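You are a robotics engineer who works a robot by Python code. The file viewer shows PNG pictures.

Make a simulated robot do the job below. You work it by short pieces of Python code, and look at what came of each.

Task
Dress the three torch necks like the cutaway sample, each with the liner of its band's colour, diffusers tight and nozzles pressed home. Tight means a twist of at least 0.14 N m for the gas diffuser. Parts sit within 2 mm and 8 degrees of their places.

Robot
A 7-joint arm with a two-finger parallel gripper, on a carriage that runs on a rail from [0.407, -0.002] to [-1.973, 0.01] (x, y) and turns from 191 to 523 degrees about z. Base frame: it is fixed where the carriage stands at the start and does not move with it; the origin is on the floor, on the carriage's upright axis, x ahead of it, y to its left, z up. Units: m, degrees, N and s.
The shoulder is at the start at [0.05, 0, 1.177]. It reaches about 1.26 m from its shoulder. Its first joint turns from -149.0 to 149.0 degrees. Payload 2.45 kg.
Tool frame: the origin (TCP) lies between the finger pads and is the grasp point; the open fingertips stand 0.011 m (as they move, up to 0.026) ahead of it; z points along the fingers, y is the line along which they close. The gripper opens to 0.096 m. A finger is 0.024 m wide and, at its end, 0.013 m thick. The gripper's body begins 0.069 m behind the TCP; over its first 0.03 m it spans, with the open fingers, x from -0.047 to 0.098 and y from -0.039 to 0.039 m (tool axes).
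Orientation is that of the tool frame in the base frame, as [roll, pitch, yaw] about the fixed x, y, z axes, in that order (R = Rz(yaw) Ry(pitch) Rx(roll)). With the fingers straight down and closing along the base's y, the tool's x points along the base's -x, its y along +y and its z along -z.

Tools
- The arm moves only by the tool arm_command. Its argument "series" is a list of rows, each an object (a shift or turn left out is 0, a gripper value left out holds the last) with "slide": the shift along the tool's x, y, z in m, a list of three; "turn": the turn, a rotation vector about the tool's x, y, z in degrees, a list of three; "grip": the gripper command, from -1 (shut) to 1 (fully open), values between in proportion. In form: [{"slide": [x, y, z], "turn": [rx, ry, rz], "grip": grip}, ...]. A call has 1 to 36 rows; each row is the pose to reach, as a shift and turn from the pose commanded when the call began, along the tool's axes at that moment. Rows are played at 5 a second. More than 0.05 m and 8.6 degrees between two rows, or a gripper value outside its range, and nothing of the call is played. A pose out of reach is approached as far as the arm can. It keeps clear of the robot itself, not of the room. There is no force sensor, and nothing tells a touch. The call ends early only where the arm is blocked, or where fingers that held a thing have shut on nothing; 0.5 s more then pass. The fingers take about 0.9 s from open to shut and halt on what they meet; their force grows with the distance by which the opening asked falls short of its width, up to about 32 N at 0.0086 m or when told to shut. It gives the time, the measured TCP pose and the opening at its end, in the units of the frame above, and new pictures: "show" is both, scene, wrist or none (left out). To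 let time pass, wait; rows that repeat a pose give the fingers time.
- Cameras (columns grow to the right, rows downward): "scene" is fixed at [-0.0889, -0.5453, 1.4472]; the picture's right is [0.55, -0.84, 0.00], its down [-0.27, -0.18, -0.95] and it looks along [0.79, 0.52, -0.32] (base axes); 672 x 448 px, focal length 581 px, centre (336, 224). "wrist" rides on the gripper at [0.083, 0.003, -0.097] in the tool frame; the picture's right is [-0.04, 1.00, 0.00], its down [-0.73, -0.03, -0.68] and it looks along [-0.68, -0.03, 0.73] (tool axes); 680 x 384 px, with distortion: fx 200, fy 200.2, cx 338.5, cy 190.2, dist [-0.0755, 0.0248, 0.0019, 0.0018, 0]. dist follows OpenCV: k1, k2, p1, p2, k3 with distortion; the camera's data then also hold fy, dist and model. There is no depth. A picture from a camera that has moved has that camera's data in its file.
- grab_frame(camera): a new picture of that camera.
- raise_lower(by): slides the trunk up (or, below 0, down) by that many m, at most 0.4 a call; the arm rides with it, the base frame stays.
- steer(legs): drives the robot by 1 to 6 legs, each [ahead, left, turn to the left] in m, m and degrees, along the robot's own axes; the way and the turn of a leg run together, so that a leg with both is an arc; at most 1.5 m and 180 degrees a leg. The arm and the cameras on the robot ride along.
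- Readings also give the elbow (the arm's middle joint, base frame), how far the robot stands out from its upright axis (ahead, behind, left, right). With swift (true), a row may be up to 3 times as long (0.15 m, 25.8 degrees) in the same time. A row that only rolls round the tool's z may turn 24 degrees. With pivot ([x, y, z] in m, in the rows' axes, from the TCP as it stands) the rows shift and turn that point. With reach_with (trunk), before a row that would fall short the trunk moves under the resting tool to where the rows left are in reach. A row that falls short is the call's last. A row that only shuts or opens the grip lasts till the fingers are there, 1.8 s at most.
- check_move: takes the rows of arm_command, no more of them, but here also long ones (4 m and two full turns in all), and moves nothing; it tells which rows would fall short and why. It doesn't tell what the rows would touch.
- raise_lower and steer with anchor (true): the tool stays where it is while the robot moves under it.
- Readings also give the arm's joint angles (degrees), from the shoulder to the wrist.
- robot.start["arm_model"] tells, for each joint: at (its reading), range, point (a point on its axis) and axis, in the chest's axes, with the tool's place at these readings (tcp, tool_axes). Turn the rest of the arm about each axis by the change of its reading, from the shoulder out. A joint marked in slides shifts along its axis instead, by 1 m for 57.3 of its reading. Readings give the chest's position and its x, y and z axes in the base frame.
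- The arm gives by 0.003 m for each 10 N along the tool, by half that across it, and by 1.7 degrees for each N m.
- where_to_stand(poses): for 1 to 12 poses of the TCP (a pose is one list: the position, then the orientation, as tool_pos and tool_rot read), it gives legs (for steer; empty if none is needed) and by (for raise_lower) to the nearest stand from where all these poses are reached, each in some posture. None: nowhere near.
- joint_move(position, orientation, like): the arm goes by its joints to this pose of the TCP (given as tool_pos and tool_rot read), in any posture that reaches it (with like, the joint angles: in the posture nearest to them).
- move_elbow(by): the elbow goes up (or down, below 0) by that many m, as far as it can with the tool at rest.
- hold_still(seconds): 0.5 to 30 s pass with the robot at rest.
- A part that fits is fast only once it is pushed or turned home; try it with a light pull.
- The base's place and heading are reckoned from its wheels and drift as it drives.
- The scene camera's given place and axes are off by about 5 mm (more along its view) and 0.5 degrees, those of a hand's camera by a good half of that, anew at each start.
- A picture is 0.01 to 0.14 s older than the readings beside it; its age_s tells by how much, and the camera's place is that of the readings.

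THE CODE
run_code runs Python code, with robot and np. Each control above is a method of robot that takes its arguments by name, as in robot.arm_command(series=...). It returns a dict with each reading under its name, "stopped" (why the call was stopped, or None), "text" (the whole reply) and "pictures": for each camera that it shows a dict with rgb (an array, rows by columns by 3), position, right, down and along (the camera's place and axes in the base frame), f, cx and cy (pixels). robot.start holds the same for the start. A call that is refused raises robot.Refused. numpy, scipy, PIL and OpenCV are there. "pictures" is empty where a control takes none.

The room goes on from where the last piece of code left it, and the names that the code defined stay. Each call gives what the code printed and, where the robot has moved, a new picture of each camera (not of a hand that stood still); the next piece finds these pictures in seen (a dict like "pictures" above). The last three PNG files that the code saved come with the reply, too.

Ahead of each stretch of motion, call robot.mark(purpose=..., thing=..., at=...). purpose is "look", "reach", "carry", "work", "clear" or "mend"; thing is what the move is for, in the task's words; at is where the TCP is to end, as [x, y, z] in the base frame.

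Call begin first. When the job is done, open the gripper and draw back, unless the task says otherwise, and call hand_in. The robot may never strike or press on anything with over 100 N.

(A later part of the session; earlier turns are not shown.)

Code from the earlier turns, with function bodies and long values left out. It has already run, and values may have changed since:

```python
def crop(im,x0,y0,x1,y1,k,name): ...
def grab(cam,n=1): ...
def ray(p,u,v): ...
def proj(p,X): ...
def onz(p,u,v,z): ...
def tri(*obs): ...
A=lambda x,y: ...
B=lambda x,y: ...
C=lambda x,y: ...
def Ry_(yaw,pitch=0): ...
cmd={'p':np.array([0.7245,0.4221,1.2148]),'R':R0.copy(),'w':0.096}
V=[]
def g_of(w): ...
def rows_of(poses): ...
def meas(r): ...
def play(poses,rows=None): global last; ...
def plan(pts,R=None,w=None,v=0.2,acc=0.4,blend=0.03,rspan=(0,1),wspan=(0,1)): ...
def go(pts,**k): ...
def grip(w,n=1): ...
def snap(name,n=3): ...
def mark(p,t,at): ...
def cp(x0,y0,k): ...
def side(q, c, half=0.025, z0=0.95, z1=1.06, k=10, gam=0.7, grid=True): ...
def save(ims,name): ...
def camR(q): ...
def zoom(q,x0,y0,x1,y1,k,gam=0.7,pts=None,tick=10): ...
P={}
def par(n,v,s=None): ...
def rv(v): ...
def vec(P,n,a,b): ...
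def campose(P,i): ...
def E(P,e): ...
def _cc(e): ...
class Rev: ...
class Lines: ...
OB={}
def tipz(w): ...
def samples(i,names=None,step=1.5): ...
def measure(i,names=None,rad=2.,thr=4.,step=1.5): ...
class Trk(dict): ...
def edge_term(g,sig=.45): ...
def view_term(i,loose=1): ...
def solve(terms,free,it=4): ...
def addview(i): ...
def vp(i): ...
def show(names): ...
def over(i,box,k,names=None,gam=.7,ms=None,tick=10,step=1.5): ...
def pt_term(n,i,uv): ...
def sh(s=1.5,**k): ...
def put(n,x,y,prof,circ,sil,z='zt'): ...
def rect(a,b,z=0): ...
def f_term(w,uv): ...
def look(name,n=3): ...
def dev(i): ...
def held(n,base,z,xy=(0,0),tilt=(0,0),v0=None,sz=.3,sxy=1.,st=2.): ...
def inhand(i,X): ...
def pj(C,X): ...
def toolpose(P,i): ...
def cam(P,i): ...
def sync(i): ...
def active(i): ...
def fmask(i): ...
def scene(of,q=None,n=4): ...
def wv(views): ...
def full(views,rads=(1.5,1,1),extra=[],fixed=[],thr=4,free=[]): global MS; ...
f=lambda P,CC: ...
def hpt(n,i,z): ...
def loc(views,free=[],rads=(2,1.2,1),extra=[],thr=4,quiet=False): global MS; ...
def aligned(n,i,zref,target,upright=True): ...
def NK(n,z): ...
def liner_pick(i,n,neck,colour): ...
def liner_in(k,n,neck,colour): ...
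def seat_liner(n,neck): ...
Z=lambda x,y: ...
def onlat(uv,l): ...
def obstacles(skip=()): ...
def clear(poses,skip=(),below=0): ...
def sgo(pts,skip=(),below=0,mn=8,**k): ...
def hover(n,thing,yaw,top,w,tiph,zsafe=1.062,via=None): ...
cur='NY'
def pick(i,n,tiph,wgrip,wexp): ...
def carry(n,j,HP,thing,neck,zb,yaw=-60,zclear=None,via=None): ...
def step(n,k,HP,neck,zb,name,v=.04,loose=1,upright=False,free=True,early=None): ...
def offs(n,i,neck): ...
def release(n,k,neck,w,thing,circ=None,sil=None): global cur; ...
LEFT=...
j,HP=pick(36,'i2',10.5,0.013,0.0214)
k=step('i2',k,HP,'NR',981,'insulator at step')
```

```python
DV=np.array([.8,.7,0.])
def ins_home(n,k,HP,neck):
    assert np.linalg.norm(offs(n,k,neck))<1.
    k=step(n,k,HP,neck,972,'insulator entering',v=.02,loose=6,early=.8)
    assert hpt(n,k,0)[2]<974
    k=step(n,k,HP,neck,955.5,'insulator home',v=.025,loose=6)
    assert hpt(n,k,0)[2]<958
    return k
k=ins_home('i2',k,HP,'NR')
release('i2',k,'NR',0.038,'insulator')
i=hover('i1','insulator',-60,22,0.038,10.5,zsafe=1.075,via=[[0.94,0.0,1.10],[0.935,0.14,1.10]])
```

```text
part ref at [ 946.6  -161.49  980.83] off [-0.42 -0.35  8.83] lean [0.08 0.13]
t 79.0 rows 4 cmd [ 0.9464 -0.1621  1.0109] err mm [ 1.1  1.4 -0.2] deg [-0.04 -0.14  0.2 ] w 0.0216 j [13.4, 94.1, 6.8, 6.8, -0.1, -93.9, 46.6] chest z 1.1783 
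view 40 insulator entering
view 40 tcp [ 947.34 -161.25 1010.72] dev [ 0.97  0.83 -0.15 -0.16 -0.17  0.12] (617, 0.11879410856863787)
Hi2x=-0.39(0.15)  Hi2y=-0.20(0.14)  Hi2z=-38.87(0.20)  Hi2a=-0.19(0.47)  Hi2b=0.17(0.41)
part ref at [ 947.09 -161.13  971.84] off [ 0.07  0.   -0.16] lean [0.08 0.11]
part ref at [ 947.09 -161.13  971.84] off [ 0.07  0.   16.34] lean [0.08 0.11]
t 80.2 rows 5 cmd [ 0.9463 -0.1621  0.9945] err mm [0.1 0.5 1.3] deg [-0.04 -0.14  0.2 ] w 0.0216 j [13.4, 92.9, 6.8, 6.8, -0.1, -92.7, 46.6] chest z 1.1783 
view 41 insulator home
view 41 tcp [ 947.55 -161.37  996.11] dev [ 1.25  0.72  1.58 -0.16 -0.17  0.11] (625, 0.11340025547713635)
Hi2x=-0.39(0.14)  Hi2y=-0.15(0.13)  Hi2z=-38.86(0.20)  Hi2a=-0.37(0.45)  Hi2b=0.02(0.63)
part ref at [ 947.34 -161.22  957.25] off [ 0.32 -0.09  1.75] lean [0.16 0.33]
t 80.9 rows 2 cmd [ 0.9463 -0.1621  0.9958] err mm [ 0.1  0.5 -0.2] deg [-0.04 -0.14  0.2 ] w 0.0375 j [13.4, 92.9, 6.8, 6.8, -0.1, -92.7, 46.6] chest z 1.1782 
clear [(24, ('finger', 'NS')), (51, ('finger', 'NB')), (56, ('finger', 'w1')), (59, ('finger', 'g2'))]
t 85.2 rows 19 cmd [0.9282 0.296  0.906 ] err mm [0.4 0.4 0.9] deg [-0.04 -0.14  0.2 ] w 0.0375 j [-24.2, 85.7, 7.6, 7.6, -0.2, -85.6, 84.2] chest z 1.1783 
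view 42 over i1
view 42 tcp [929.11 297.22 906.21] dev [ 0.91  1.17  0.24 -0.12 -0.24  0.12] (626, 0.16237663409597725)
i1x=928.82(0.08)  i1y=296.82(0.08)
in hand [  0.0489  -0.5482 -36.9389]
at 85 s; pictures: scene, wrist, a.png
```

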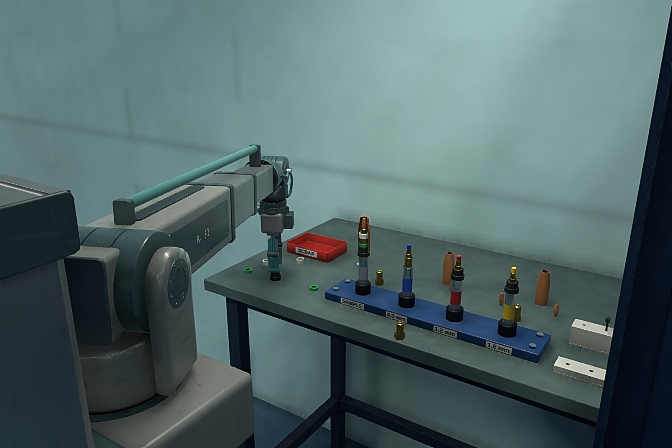

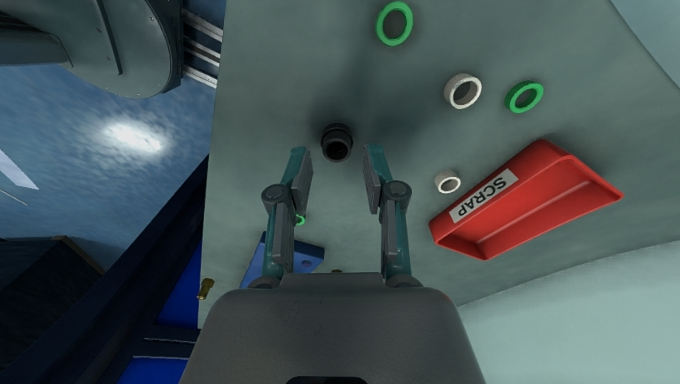

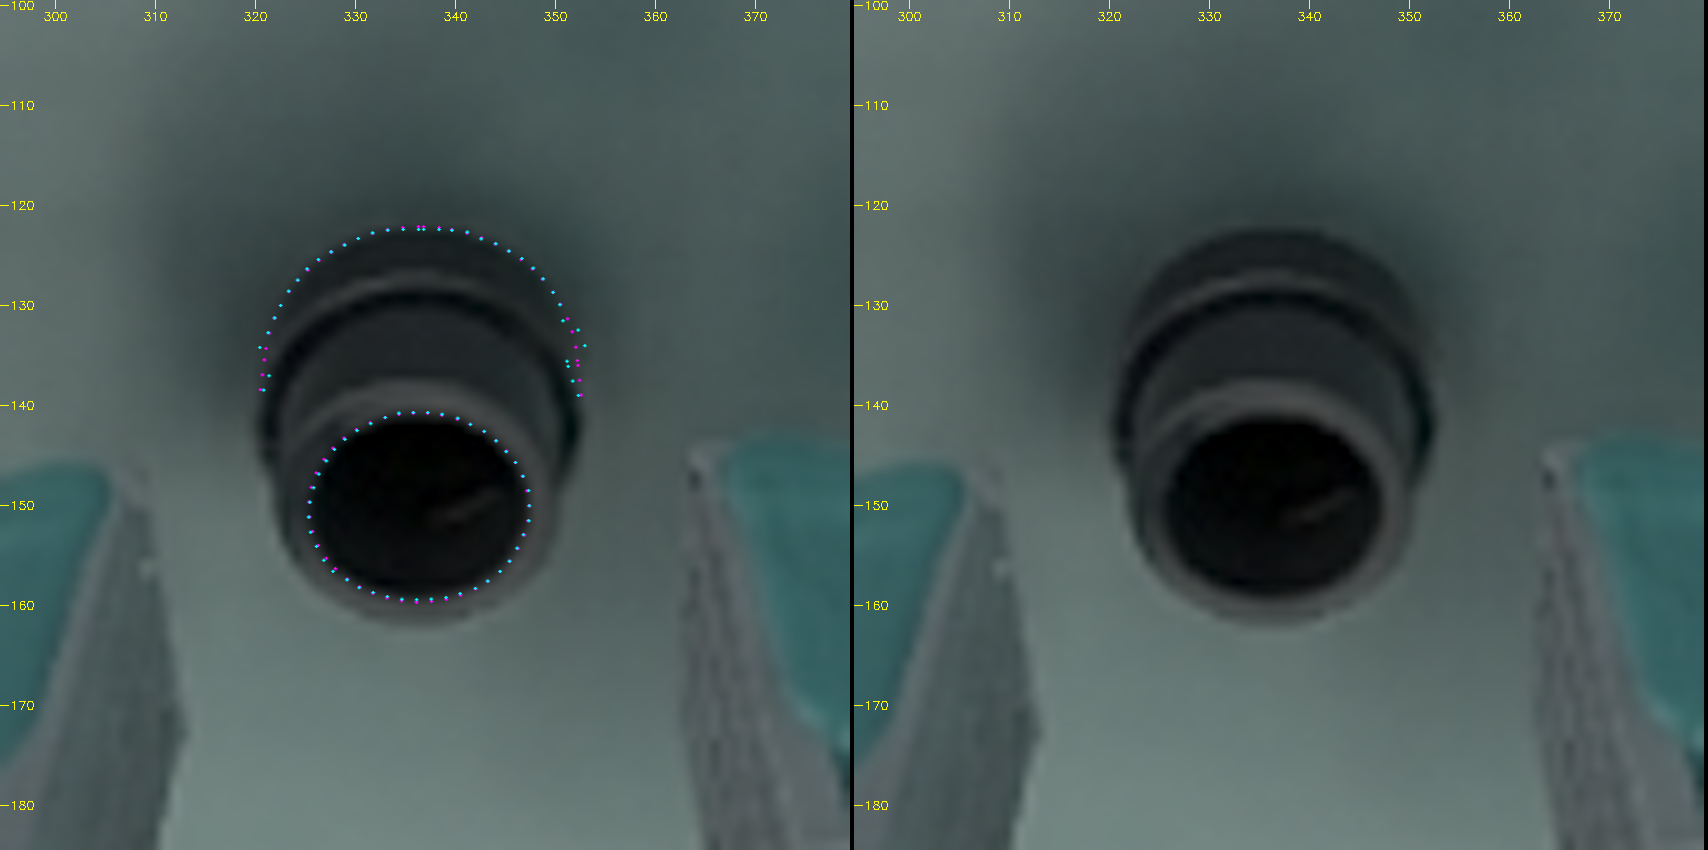

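```python
loc([0,1,2,3,8,36,42],LEFT,rads=(1.2,1),quiet=True); show(LEFT)
def step(n,k,HP,neck,zb,name,v=.04,loose=1,upright=False,free=True,early=None,mix=0):
    p,R=aligned(n,k,0,NK(neck,zb),upright)
    p[:2]+=mix*(dev(k)-DV)[:2]/1e3
    pts=[p] if early is None else [[p[0],p[1],cmd['p'][2]-early/1e3],p]
    go(pts,R=R,v=v,acc=.08,blend=.001)
    i=look(name); V[i]['loose']=loose
    if loose>1: solve([view_term(i)],vp(i),2)
    loc([i],quiet=True); loc([i],HP if free else [],rads=(1.2,1),thr=3)
    aligned(n,i,0,NK(neck,zb))
    save([over(i,(305,105,370,205),10,ms=MS),zoom(V[i],305,105,370,205,10,gam=.55)],'a.png')
    return i
j,HP=pick(42,'i1',10.5,0.013,0.0214)
k=carry('i1',j,HP,'insulator','NB',1010,via=[[0.875,0.11],[0.88,0.02]])
assert np.linalg.norm(offs('i1',k,'NB'))<2.5
k=step('i1',k,HP,'NB',981,'insulator at step',mix=.7)
k=ins_home('i1',k,HP,'NB')
```

```text
i1x=928.90(0.09)  i1y=296.70(0.08)  i2x=1027.58(0.11)  i2y=260.77(0.09)  g1x=933.02(0.08)  g1y=183.79(0.09)  g2x=923.08(0.10)  g2y=380.64(0.10)  g3x=1033.26(0.13)  g3y=393.15(0.11)  w1x=988.79(0.11)  w1y=373.73(0.10)  w2x=1046.12(0.12)  w2y=307.70(0.09)  w3x=1106.40(0.15)  w3y=157.51(0.13)  d1x=1044.61(0.20)  d1y=69.68(0.19)  wr=10.62(0.03)  wh=10.45(0.09)  wb=7.99(0.03)  gr=10.30(0.02)  gh=7.05(0.07)  gb=6.85(0.03)  ir=13.26(0.04)  ib=8.44(0.02)  ih=21.51(0.09)
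t 86.4 rows 4 cmd [0.9281 0.2957 0.8862] err mm [0.5 0.1 0.2] deg [-0.04 -0.14  0.2 ] w 0.0375 j [-24.2, 84.2, 7.7, 7.7, -0.2, -84.1, 84.2] chest z 1.1783 
t 87.4 rows 1 cmd [0.9281 0.2957 0.8862] err mm [0.5 0.1 0.2] deg [-0.04 -0.14  0.2 ] w 0.0215 j [-24.2, 84.2, 7.7, 7.7, -0.2, -84.1, 84.2] chest z 1.1783 
view 43 i1 gripped
at grasp [  0.2464  -0.1595 -39.6752] dev [0.6136 1.3654 0.7509]
clear [(27, ('finger', 'NS')), (30, ('knuckle', 'NS')), (38, ('part', 'NS')), (55, ('finger', 'g2'))]
t 91.3 rows 17 cmd [ 0.9469 -0.0514  1.0497] err mm [0.9 1.7 1.4] deg [ 0.14 -0.04  0.2 ] w 0.0215 j [4.3, 97.5, 6.5, 6.5, 0.1, -97.4, 55.7] chest z 1.1783 
view 44 i1 over NB
view 44 tcp [ 948.22  -50.37 1050.06] dev [ 1.28  1.    0.39  0.01 -0.11  0.13] (544, 0.1368118204772659)
Hi1x=0.28(0.15)  Hi1y=-0.10(0.13)  Hi1z=-39.73(0.19)  Hi1a=0.04(0.46)  Hi1b=-0.08(0.52)
part ref at [ 948.34  -50.65 1010.33] off [0.62 0.31 0.33] lean [-0.19  0.04]
part ref at [ 948.34  -50.65 1010.33] off [ 0.62  0.31 29.33] lean [-0.19  0.04]
t 93.0 rows 7 cmd [ 0.9467 -0.0515  1.0203] err mm [0.9 1.1 0.4] deg [ 0.14 -0.04  0.2 ] w 0.0215 j [4.4, 95.0, 6.4, 6.4, 0.1, -94.9, 55.6] chest z 1.1783 
view 45 insulator at step
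view 45 tcp [ 947.74  -51.14 1020.57] dev [ 1.08  0.34  0.23  0.01 -0.13  0.11] (617, 0.1494982244336826)
Hi1x=0.24(0.14)  Hi1y=-0.07(0.13)  Hi1z=-39.68(0.19)  Hi1a=0.24(0.43)  Hi1b=0.12(0.47)
part ref at [947.88 -51.37 980.89] off [ 0.16 -0.41 -0.11] lean [-0.27 -0.23]
part ref at [947.88 -51.37 980.89] off [ 0.16 -0.41  8.89] lean [-0.27 -0.23]
t 94.1 rows 4 cmd [ 0.9465 -0.0511  1.0114] err mm [0.2 1.3 1.1] deg [ 0.14 -0.04  0.2 ] w 0.0215 j [4.3, 94.3, 6.4, 6.4, 0.1, -94.2, 55.7] chest z 1.1783 
view 46 insulator entering
view 46 tcp [ 947.17  -50.56 1012.06] dev [ 0.68  0.5   0.61  0.   -0.12  0.1 ] (613, 0.1350943094702804)
Hi1x=0.26(0.16)  Hi1y=-0.11(0.14)  Hi1z=-39.67(0.20)  Hi1a=0.10(0.46)  Hi1b=0.10(0.50)
part ref at [947.29 -50.84 972.39] off [-0.43  0.12  0.39] lean [-0.15 -0.14]
part ref at [947.29 -50.84 972.39] off [-0.43  0.12 16.89] lean [-0.15 -0.14]
t 95.5 rows 5 cmd [ 0.9469 -0.0512  0.9946] err mm [1.2 1.  2.8] deg [ 0.14 -0.04  0.2 ] w 0.0215 j [4.3, 93.0, 6.4, 6.4, 0.0, -92.9, 55.7] chest z 1.1784 
view 47 insulator home
view 47 tcp [947.78 -50.29 996.76] dev [ 0.85  0.9   2.2  -0.   -0.14  0.1 ] (626, 0.14708442612721015)
Hi1x=0.35(0.15)  Hi1y=-0.14(0.13)  Hi1z=-39.67(0.20)  Hi1a=0.01(0.51)  Hi1b=-0.08(0.63)
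part ref at [947.93 -50.67 957.09] off [0.2  0.29 1.59] lean [-0.19  0.07]
at 96 s; pictures: scene, wrist, a.png
```

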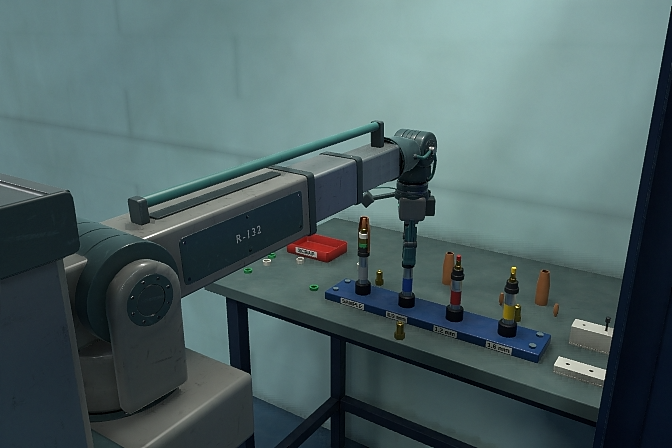

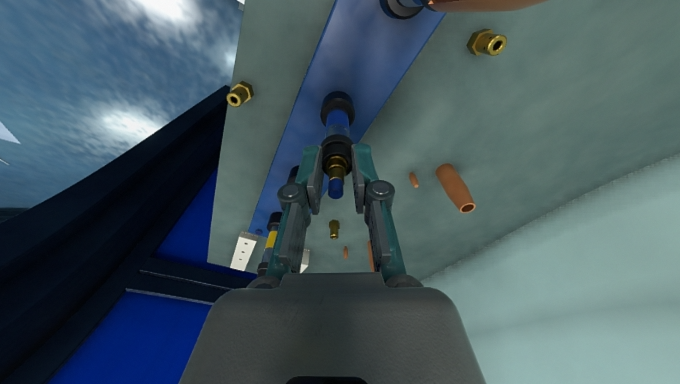

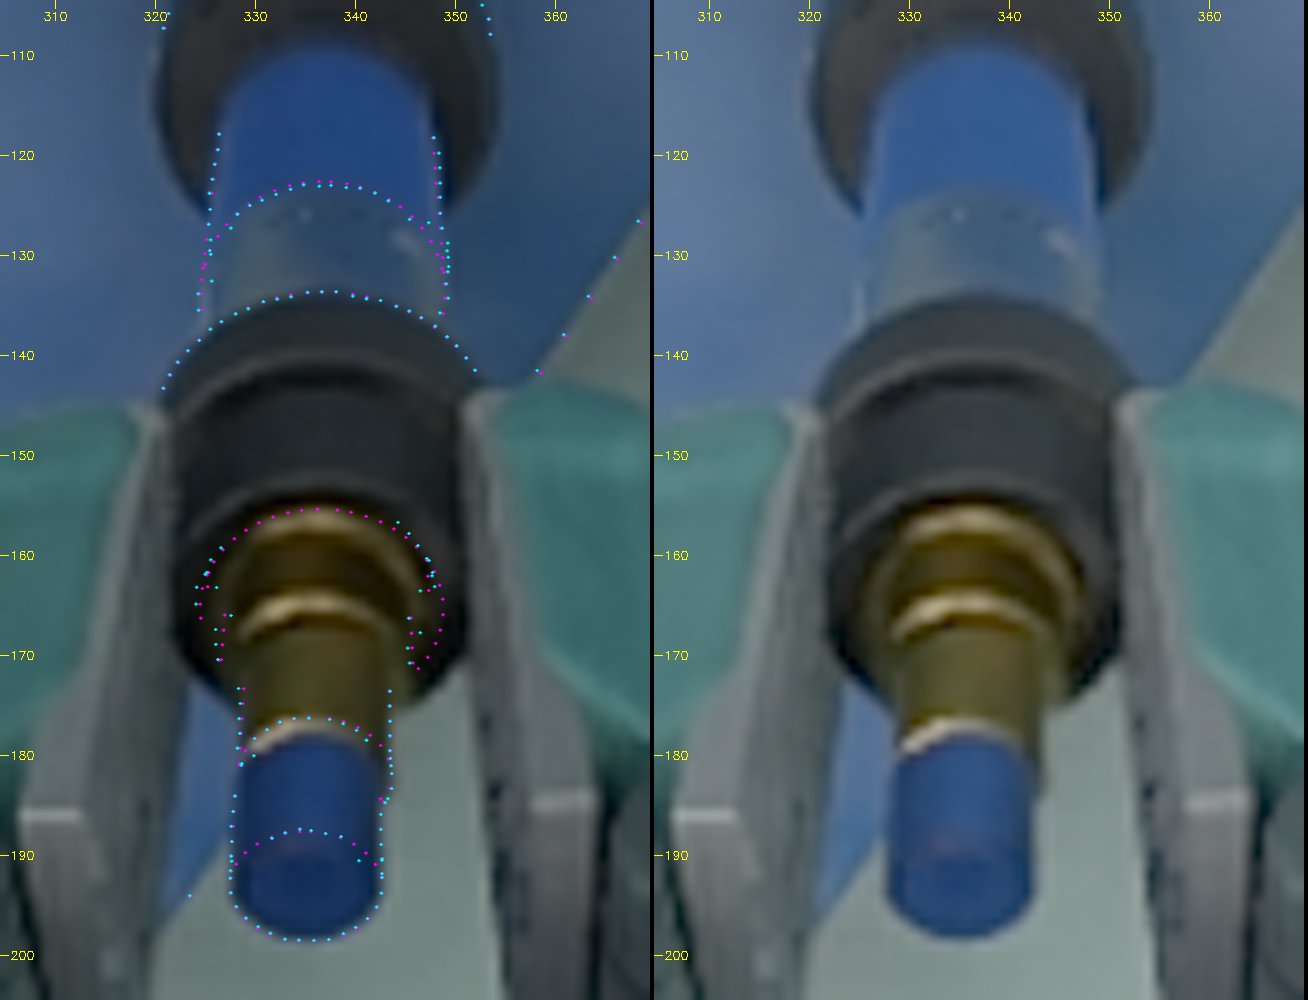

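```python
release('i1',k,'NB',0.038,'insulator')
i=hover('g1','green ring',-60,7,0.038,1.3,zsafe=1.055,via=[[0.875,0.01,1.055],[0.875,0.11,1.03]])
assert np.linalg.norm(inhand(i,NK('g1',854))[:2])<3
j,HP=pick(i,'g1',1.3,0.014,0.0206)
save([over(j,(305,125,370,185),12,ms=MS),zoom(V[j],305,125,370,185,12,gam=.55)],'b.png')
```

```text
t 96.5 rows 2 cmd [ 0.9469 -0.0512  0.9965] err mm [1.3 1.  0.8] deg [ 0.14 -0.04  0.2 ] w 0.0374 j [4.3, 93.0, 6.4, 6.4, 0.0, -92.9, 55.7] chest z 1.1782 
clear [(17, ('knuckle', 'NS')), (21, ('finger', 'plate')), (26, ('finger', 'NS')), (30, ('knuckle', 'plate'))]
t 99.8 rows 14 cmd [0.9322 0.1831 0.891 ] err mm [ 0.6  1.3 -0.6] deg [ 0.14 -0.04  0.2 ] w 0.0374 j [-15.4, 84.2, 6.7, 6.7, 0.0, -84.1, 75.4] chest z 1.1783 
view 48 over g1
view 48 tcp [933.06 184.   890.11] dev [ 0.84  0.91 -0.86  0.01 -0.17  0.1 ] (472, 0.13547675835278905)
g1x=933.16(0.09)  g1y=184.10(0.13)
in hand [ -0.0855   0.0391 -35.8432]
t 101.0 rows 3 cmd [0.9324 0.1833 0.8781] err mm [-0.1  0.9  0.4] deg [ 0.14 -0.04  0.2 ] w 0.0374 j [-15.5, 83.2, 6.7, 6.7, 0.0, -83.1, 75.4] chest z 1.1783 
t 101.7 rows 1 cmd [0.9324 0.1833 0.8781] err mm [-0.   0.9  0.4] deg [ 0.14 -0.04  0.2 ] w 0.0207 j [-15.5, 83.2, 6.7, 6.7, 0.0, -83.1, 75.4] chest z 1.1783 
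view 49 g1 gripped
at grasp [  0.1304  -0.0718 -30.8578] dev [0.6248 0.935  0.0006]
at 102 s; pictures: scene, wrist, a.png, b.png
```

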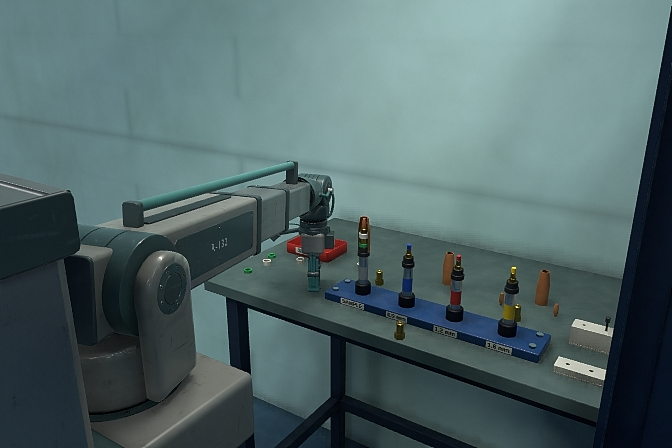

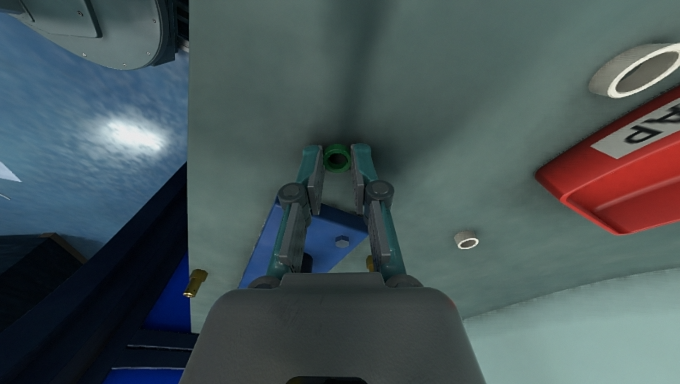

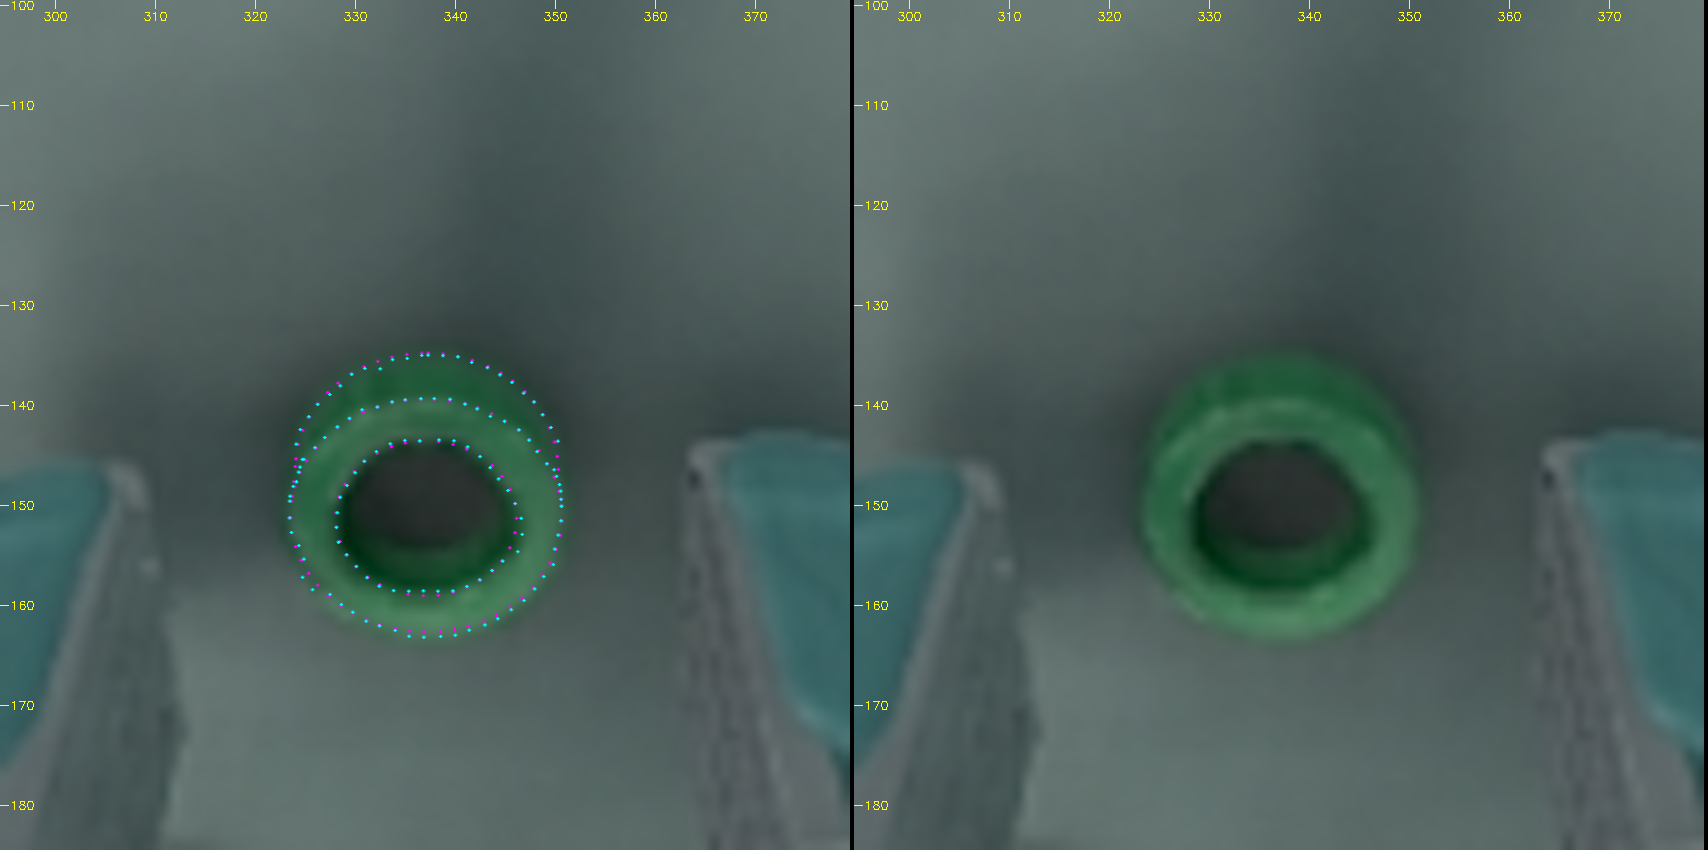

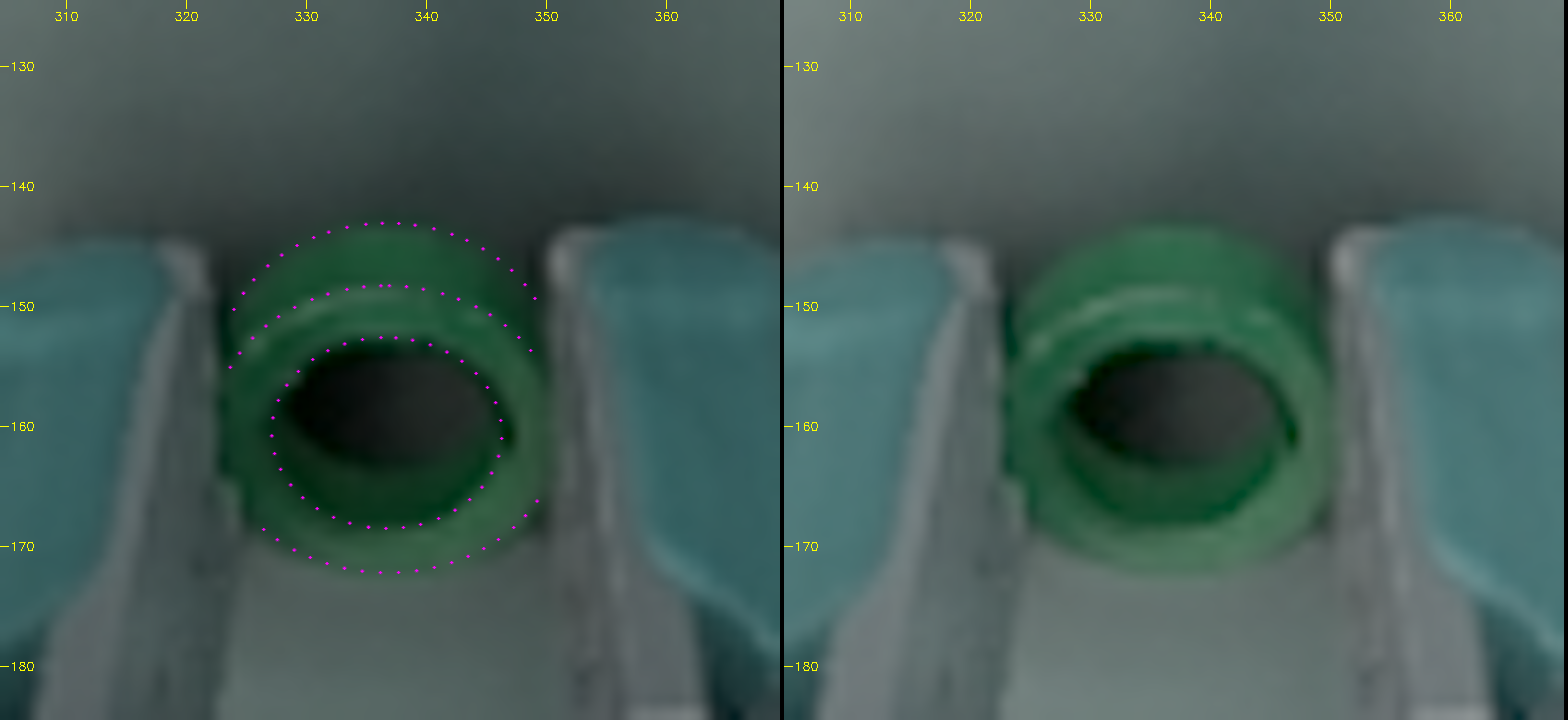

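```python
loc([j],['Hg1x','Hg1y'],rads=(1,1),quiet=True)
k=carry('g1',j,HP,'green ring','NY',1010,via=[[0.87,0.09],[0.885,-0.02]])
assert np.linalg.norm(offs('g1',k,'NY'))<2
k=step('g1',k,HP,'NY',988.5,'green ring at step',mix=.7,early=2)
```

```text
clear [(17, ('part', 'NR')), (19, ('finger', 'NR')), (21, ('knuckle', 'plate')), (22, ('finger', 'NB'))]
t 106.2 rows 20 cmd [ 0.9456 -0.2717  1.0409] err mm [0.3 0.5 0.7] deg [ 0.14 -0.04  0.2 ] w 0.0207 j [21.9, 96.3, 7.9, 7.9, 0.1, -96.2, 38.1] chest z 1.1783 
view 50 g1 over NY
view 50 tcp [ 946.17 -271.47 1041.13] dev [ 0.57  0.22  0.27 -0.02 -0.1   0.09] (678, 0.14908699409312634)
Hg1x=0.34(0.15)  Hg1y=-0.12(0.10)  Hg1z=-30.84(0.19)  Hg1a=-0.04(0.62)  Hg1b=-0.76(0.49)
part ref at [ 946.29 -271.84 1010.29] off [-0.   -0.51  0.29] lean [-0.45  0.69]
part ref at [ 946.29 -271.84 1010.29] off [-0.   -0.51 21.79] lean [-0.45  0.69]
t 107.7 rows 6 cmd [ 0.9454 -0.2715  1.0191] err mm [ 0.9  0.  -0.1] deg [ 0.14 -0.04  0.2 ] w 0.0207 j [21.9, 94.5, 7.8, 7.8, 0.1, -94.5, 38.1] chest z 1.1783 
view 51 green ring at step
view 51 tcp [ 946.35 -271.64 1018.76] dev [ 0.91 -0.11 -0.31  0.01 -0.12  0.11] (698, 0.1465817701428972)
Hg1x=0.25(0.15)  Hg1y=-0.09(0.10)  Hg1z=-30.85(0.19)  Hg1a=-0.01(0.61)  Hg1b=-0.47(0.55)
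part ref at [ 946.47 -271.88  987.9 ] off [ 0.17 -0.55 -0.6 ] lean [-0.35  0.4 ]
at 108 s; pictures: scene, wrist, a.png
```

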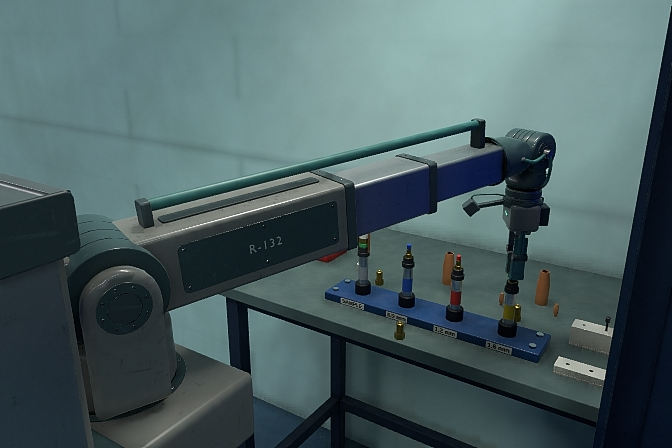

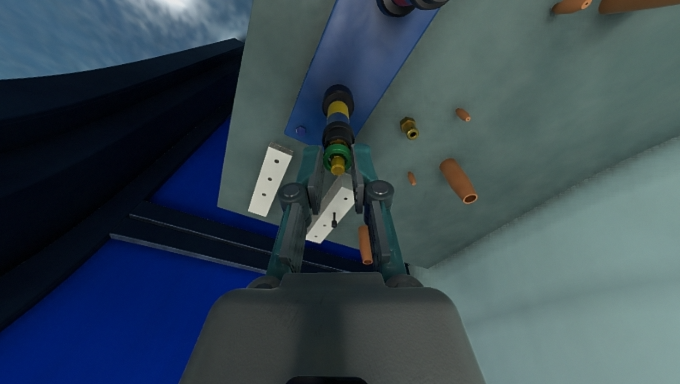

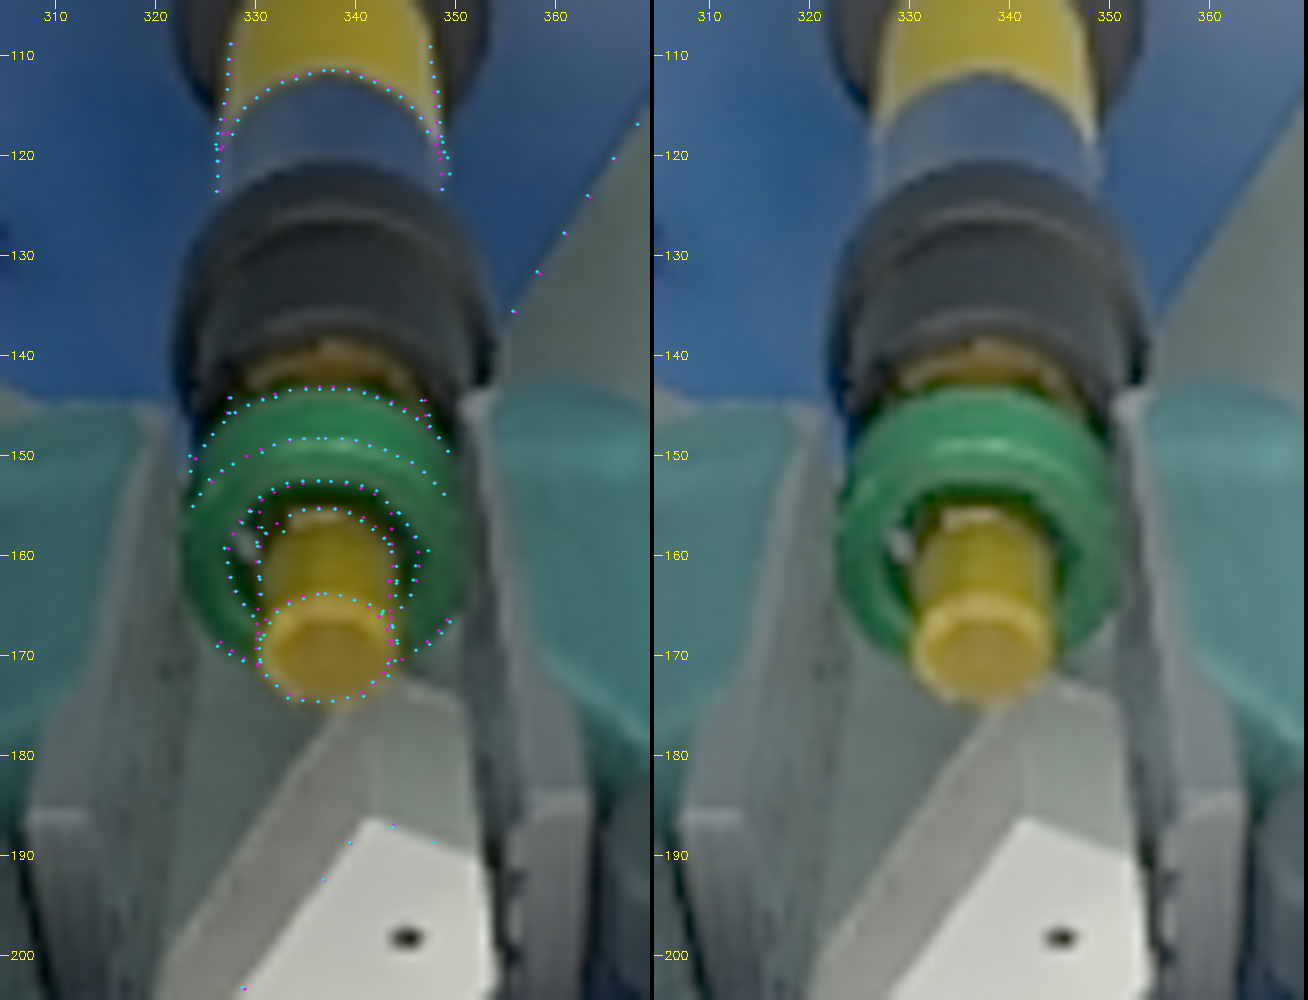

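```python
k=step('g1',k,HP,'NY',977.5,'green ring home',v=.012,loose=6,early=.4)
```

```text
part ref at [ 946.47 -271.88  987.9 ] off [ 0.17 -0.55 10.4 ] lean [-0.35  0.4 ]
t 109.0 rows 6 cmd [ 0.9453 -0.271   1.0087] err mm [0.4 0.8 1.8] deg [ 0.14 -0.04  0.2 ] w 0.0207 j [21.8, 93.9, 7.8, 7.8, 0.1, -93.8, 38.2] chest z 1.1783 
view 52 green ring home
view 52 tcp [ 945.89 -270.7  1009.91] dev [ 0.62  0.27  1.25 -0.01 -0.12  0.1 ] (714, 0.15310520364830355)
Hg1x=0.19(0.15)  Hg1y=-0.05(0.10)  Hg1z=-30.81(0.19)  Hg1a=0.03(0.61)  Hg1b=-0.48(0.55)
part ref at [ 946.01 -270.89  979.11] off [-0.28  0.44  1.61] lean [-0.39  0.41]
at 109 s; pictures: scene, wrist, a.png
```

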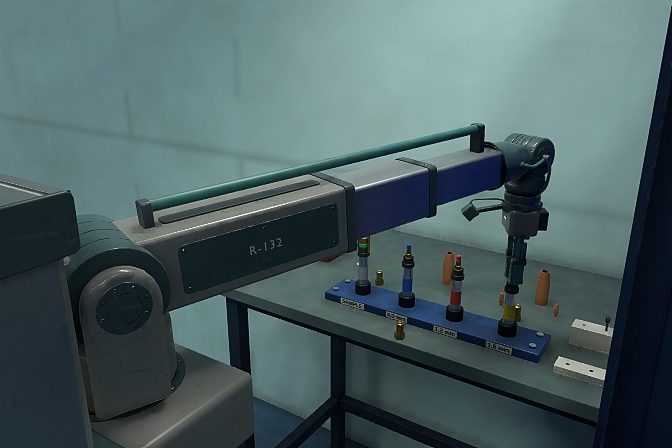

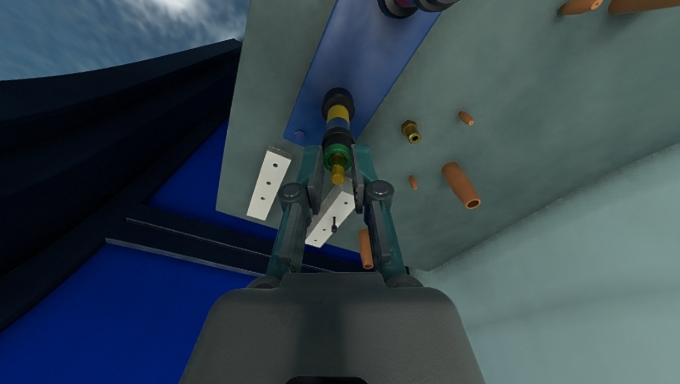

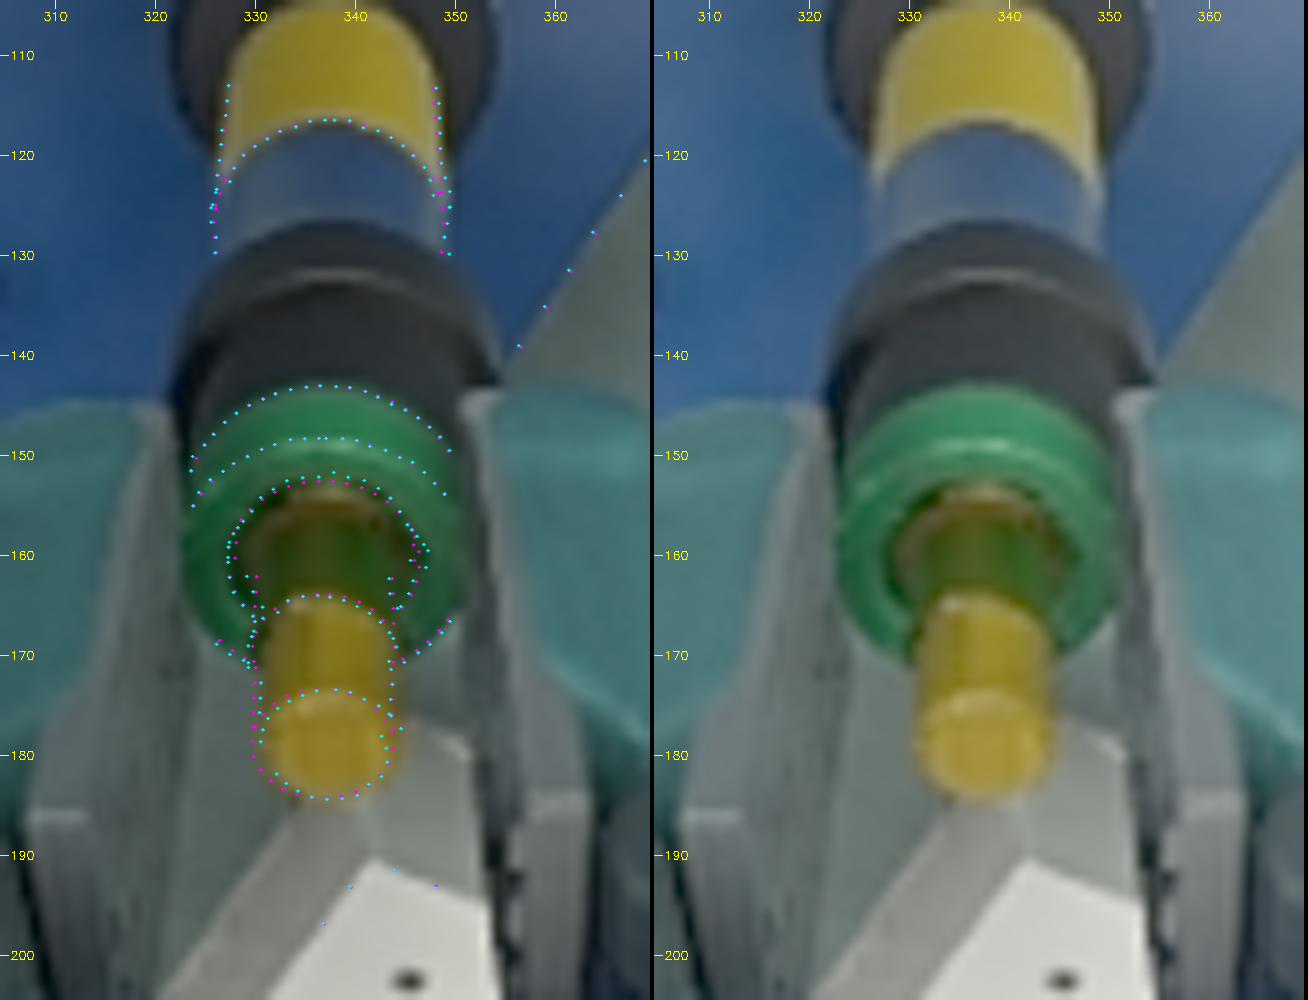

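```python
def green(i,n,neck,via):
    assert np.linalg.norm(inhand(i,NK(n,854))[:2])<3
    j,HP=pick(i,n,1.3,0.014,0.0206)
    loc([j],HP[:2],rads=(1,1),quiet=True)
    k=carry(n,j,HP,'green ring',neck,1010,via=via)
    assert np.linalg.norm(offs(n,k,neck))<2
    k=step(n,k,HP,neck,988.5,'green ring at step',mix=.4,early=2)
    assert np.linalg.norm(offs(n,k,neck))<1.1
    k=step(n,k,HP,neck,977.5,'green ring home',v=.012,loose=6,early=.4,mix=.3)
    assert hpt(n,k,0)[2]<980
    return k,HP
release('g1',k,'NY',0.038,'green ring')
i=hover('g3','green ring',-10,7,0.038,1.3,via=[[1.025,0.0,1.06],[1.03,0.15,1.05]])
k,HP=green(i,'g3','NR',[[1.03,0.12],[1.02,-0.03]])
```

```text
t 109.6 rows 2 cmd [ 0.9453 -0.271   1.0096] err mm [ 0.8  0.4 -1. ] deg [ 0.14 -0.04  0.2 ] w 0.0377 j [21.8, 93.8, 7.8, 7.8, 0.1, -93.7, 38.2] chest z 1.1782 
clear [(17, ('finger', 'w1')), (25, ('finger', 'NR')), (29, ('finger', 'tray')), (32, ('finger', 'NB'))]
t 114.7 rows 23 cmd [1.0325 0.3925 0.891 ] err mm [-0.4  1.6 -0.2] deg [-0.12 -0.08 -0.1 ] w 0.0377 j [-27.3, 85.4, 11.5, 11.5, -0.1, -85.5, 37.5] chest z 1.1783 
view 53 over g3
view 53 tcp [1032.69  393.36  891.4 ] dev [ 0.23  0.91  0.44 -0.21 -0.03 -0.17] (523, 0.1577641450180836)
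g3x=1033.01(0.08)  g3y=393.12(0.07)
in hand [  0.3176  -0.0548 -37.1359]
t 115.7 rows 3 cmd [1.0328 0.3924 0.8768] err mm [-0.7  1.1  0.6] deg [-0.12 -0.08 -0.1 ] w 0.0377 j [-27.3, 84.5, 11.6, 11.6, -0.1, -84.5, 37.5] chest z 1.1783 
t 117.0 rows 1 cmd [1.0328 0.3924 0.8768] err mm [-0.4  0.3 -0.4] deg [-0.21 -0.06  0.3 ] w 0.0206 j [-27.3, 84.4, 11.6, 11.6, -0.2, -84.4, 37.0] chest z 1.1783 
view 54 g3 gripped
at grasp [  0.2368   0.0484 -28.997 ] dev [-0.0879  0.8576 -0.568 ]
clear [(17, ('finger', 'w1')), (18, ('part', 'w1')), (23, ('finger', 'NB')), (26, ('knuckle', 'tray'))]
t 121.9 rows 22 cmd [ 0.9462 -0.1615  1.039 ] err mm [ 1.4 -0.  -0.4] deg [ 0.  -0.   0.3] w 0.0206 j [13.5, 96.4, 6.9, 6.9, 0.2, -96.4, 46.3] chest z 1.1783 
view 55 g3 over NR
view 55 tcp [ 947.66 -161.47 1038.99] dev [ 1.44  0.02 -0.01  0.12 -0.05  0.31] (602, 0.12455127816735154)
Hg3x=0.32(0.15)  Hg3y=-0.12(0.10)  Hg3z=-28.95(0.19)  Hg3a=-0.01(0.62)  Hg3b=-0.85(0.49)
part ref at [ 947.75 -161.75 1010.04] off [ 0.73 -0.61  0.04] lean [-0.47  0.62]
part ref at [ 947.75 -161.75 1010.04] off [ 0.73 -0.61 21.54] lean [-0.47  0.62]
t 123.4 rows 6 cmd [ 0.9457 -0.1611  1.0175] err mm [1.9 0.5 0.1] deg [ 0.05 -0.09  0.3 ] w 0.0206 j [13.4, 94.7, 6.9, 6.9, 0.2, -94.6, 46.4] chest z 1.1783 
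view 56 green ring at step
view 56 tcp [ 947.02 -160.72 1017.95] dev [ 1.27  0.43  0.49  0.12 -0.07  0.27] (645, 0.12922798491614645)
Hg3x=0.23(0.16)  Hg3y=-0.18(0.11)  Hg3z=-28.95(0.19)  Hg3a=0.00(0.61)  Hg3b=-0.68(0.54)
part ref at [ 947.02 -160.94  988.99] off [0.   0.19 0.49] lean [-0.41  0.46]
part ref at [ 947.02 -160.94  988.99] off [ 0.    0.19 11.49] lean [-0.41  0.46]
t 124.8 rows 6 cmd [ 0.9459 -0.1614  1.006 ] err mm [1.3 0.1 2.5] deg [ 0.05 -0.09  0.3 ] w 0.0206 j [13.4, 93.9, 6.8, 6.8, 0.2, -93.8, 46.4] chest z 1.1783 
view 57 green ring home
view 57 tcp [ 946.93 -160.71 1008.64] dev [ 1.04  0.72  2.68  0.09 -0.06  0.27] (648, 0.1338422351630899)
Hg3x=0.26(0.16)  Hg3y=-0.17(0.10)  Hg3z=-28.94(0.19)  Hg3a=0.11(0.61)  Hg3b=-0.78(0.56)
part ref at [ 946.94 -160.97  979.7 ] off [-0.08  0.17  2.2 ] lean [-0.55  0.53]
at 125 s; pictures: scene, wrist, a.png
```

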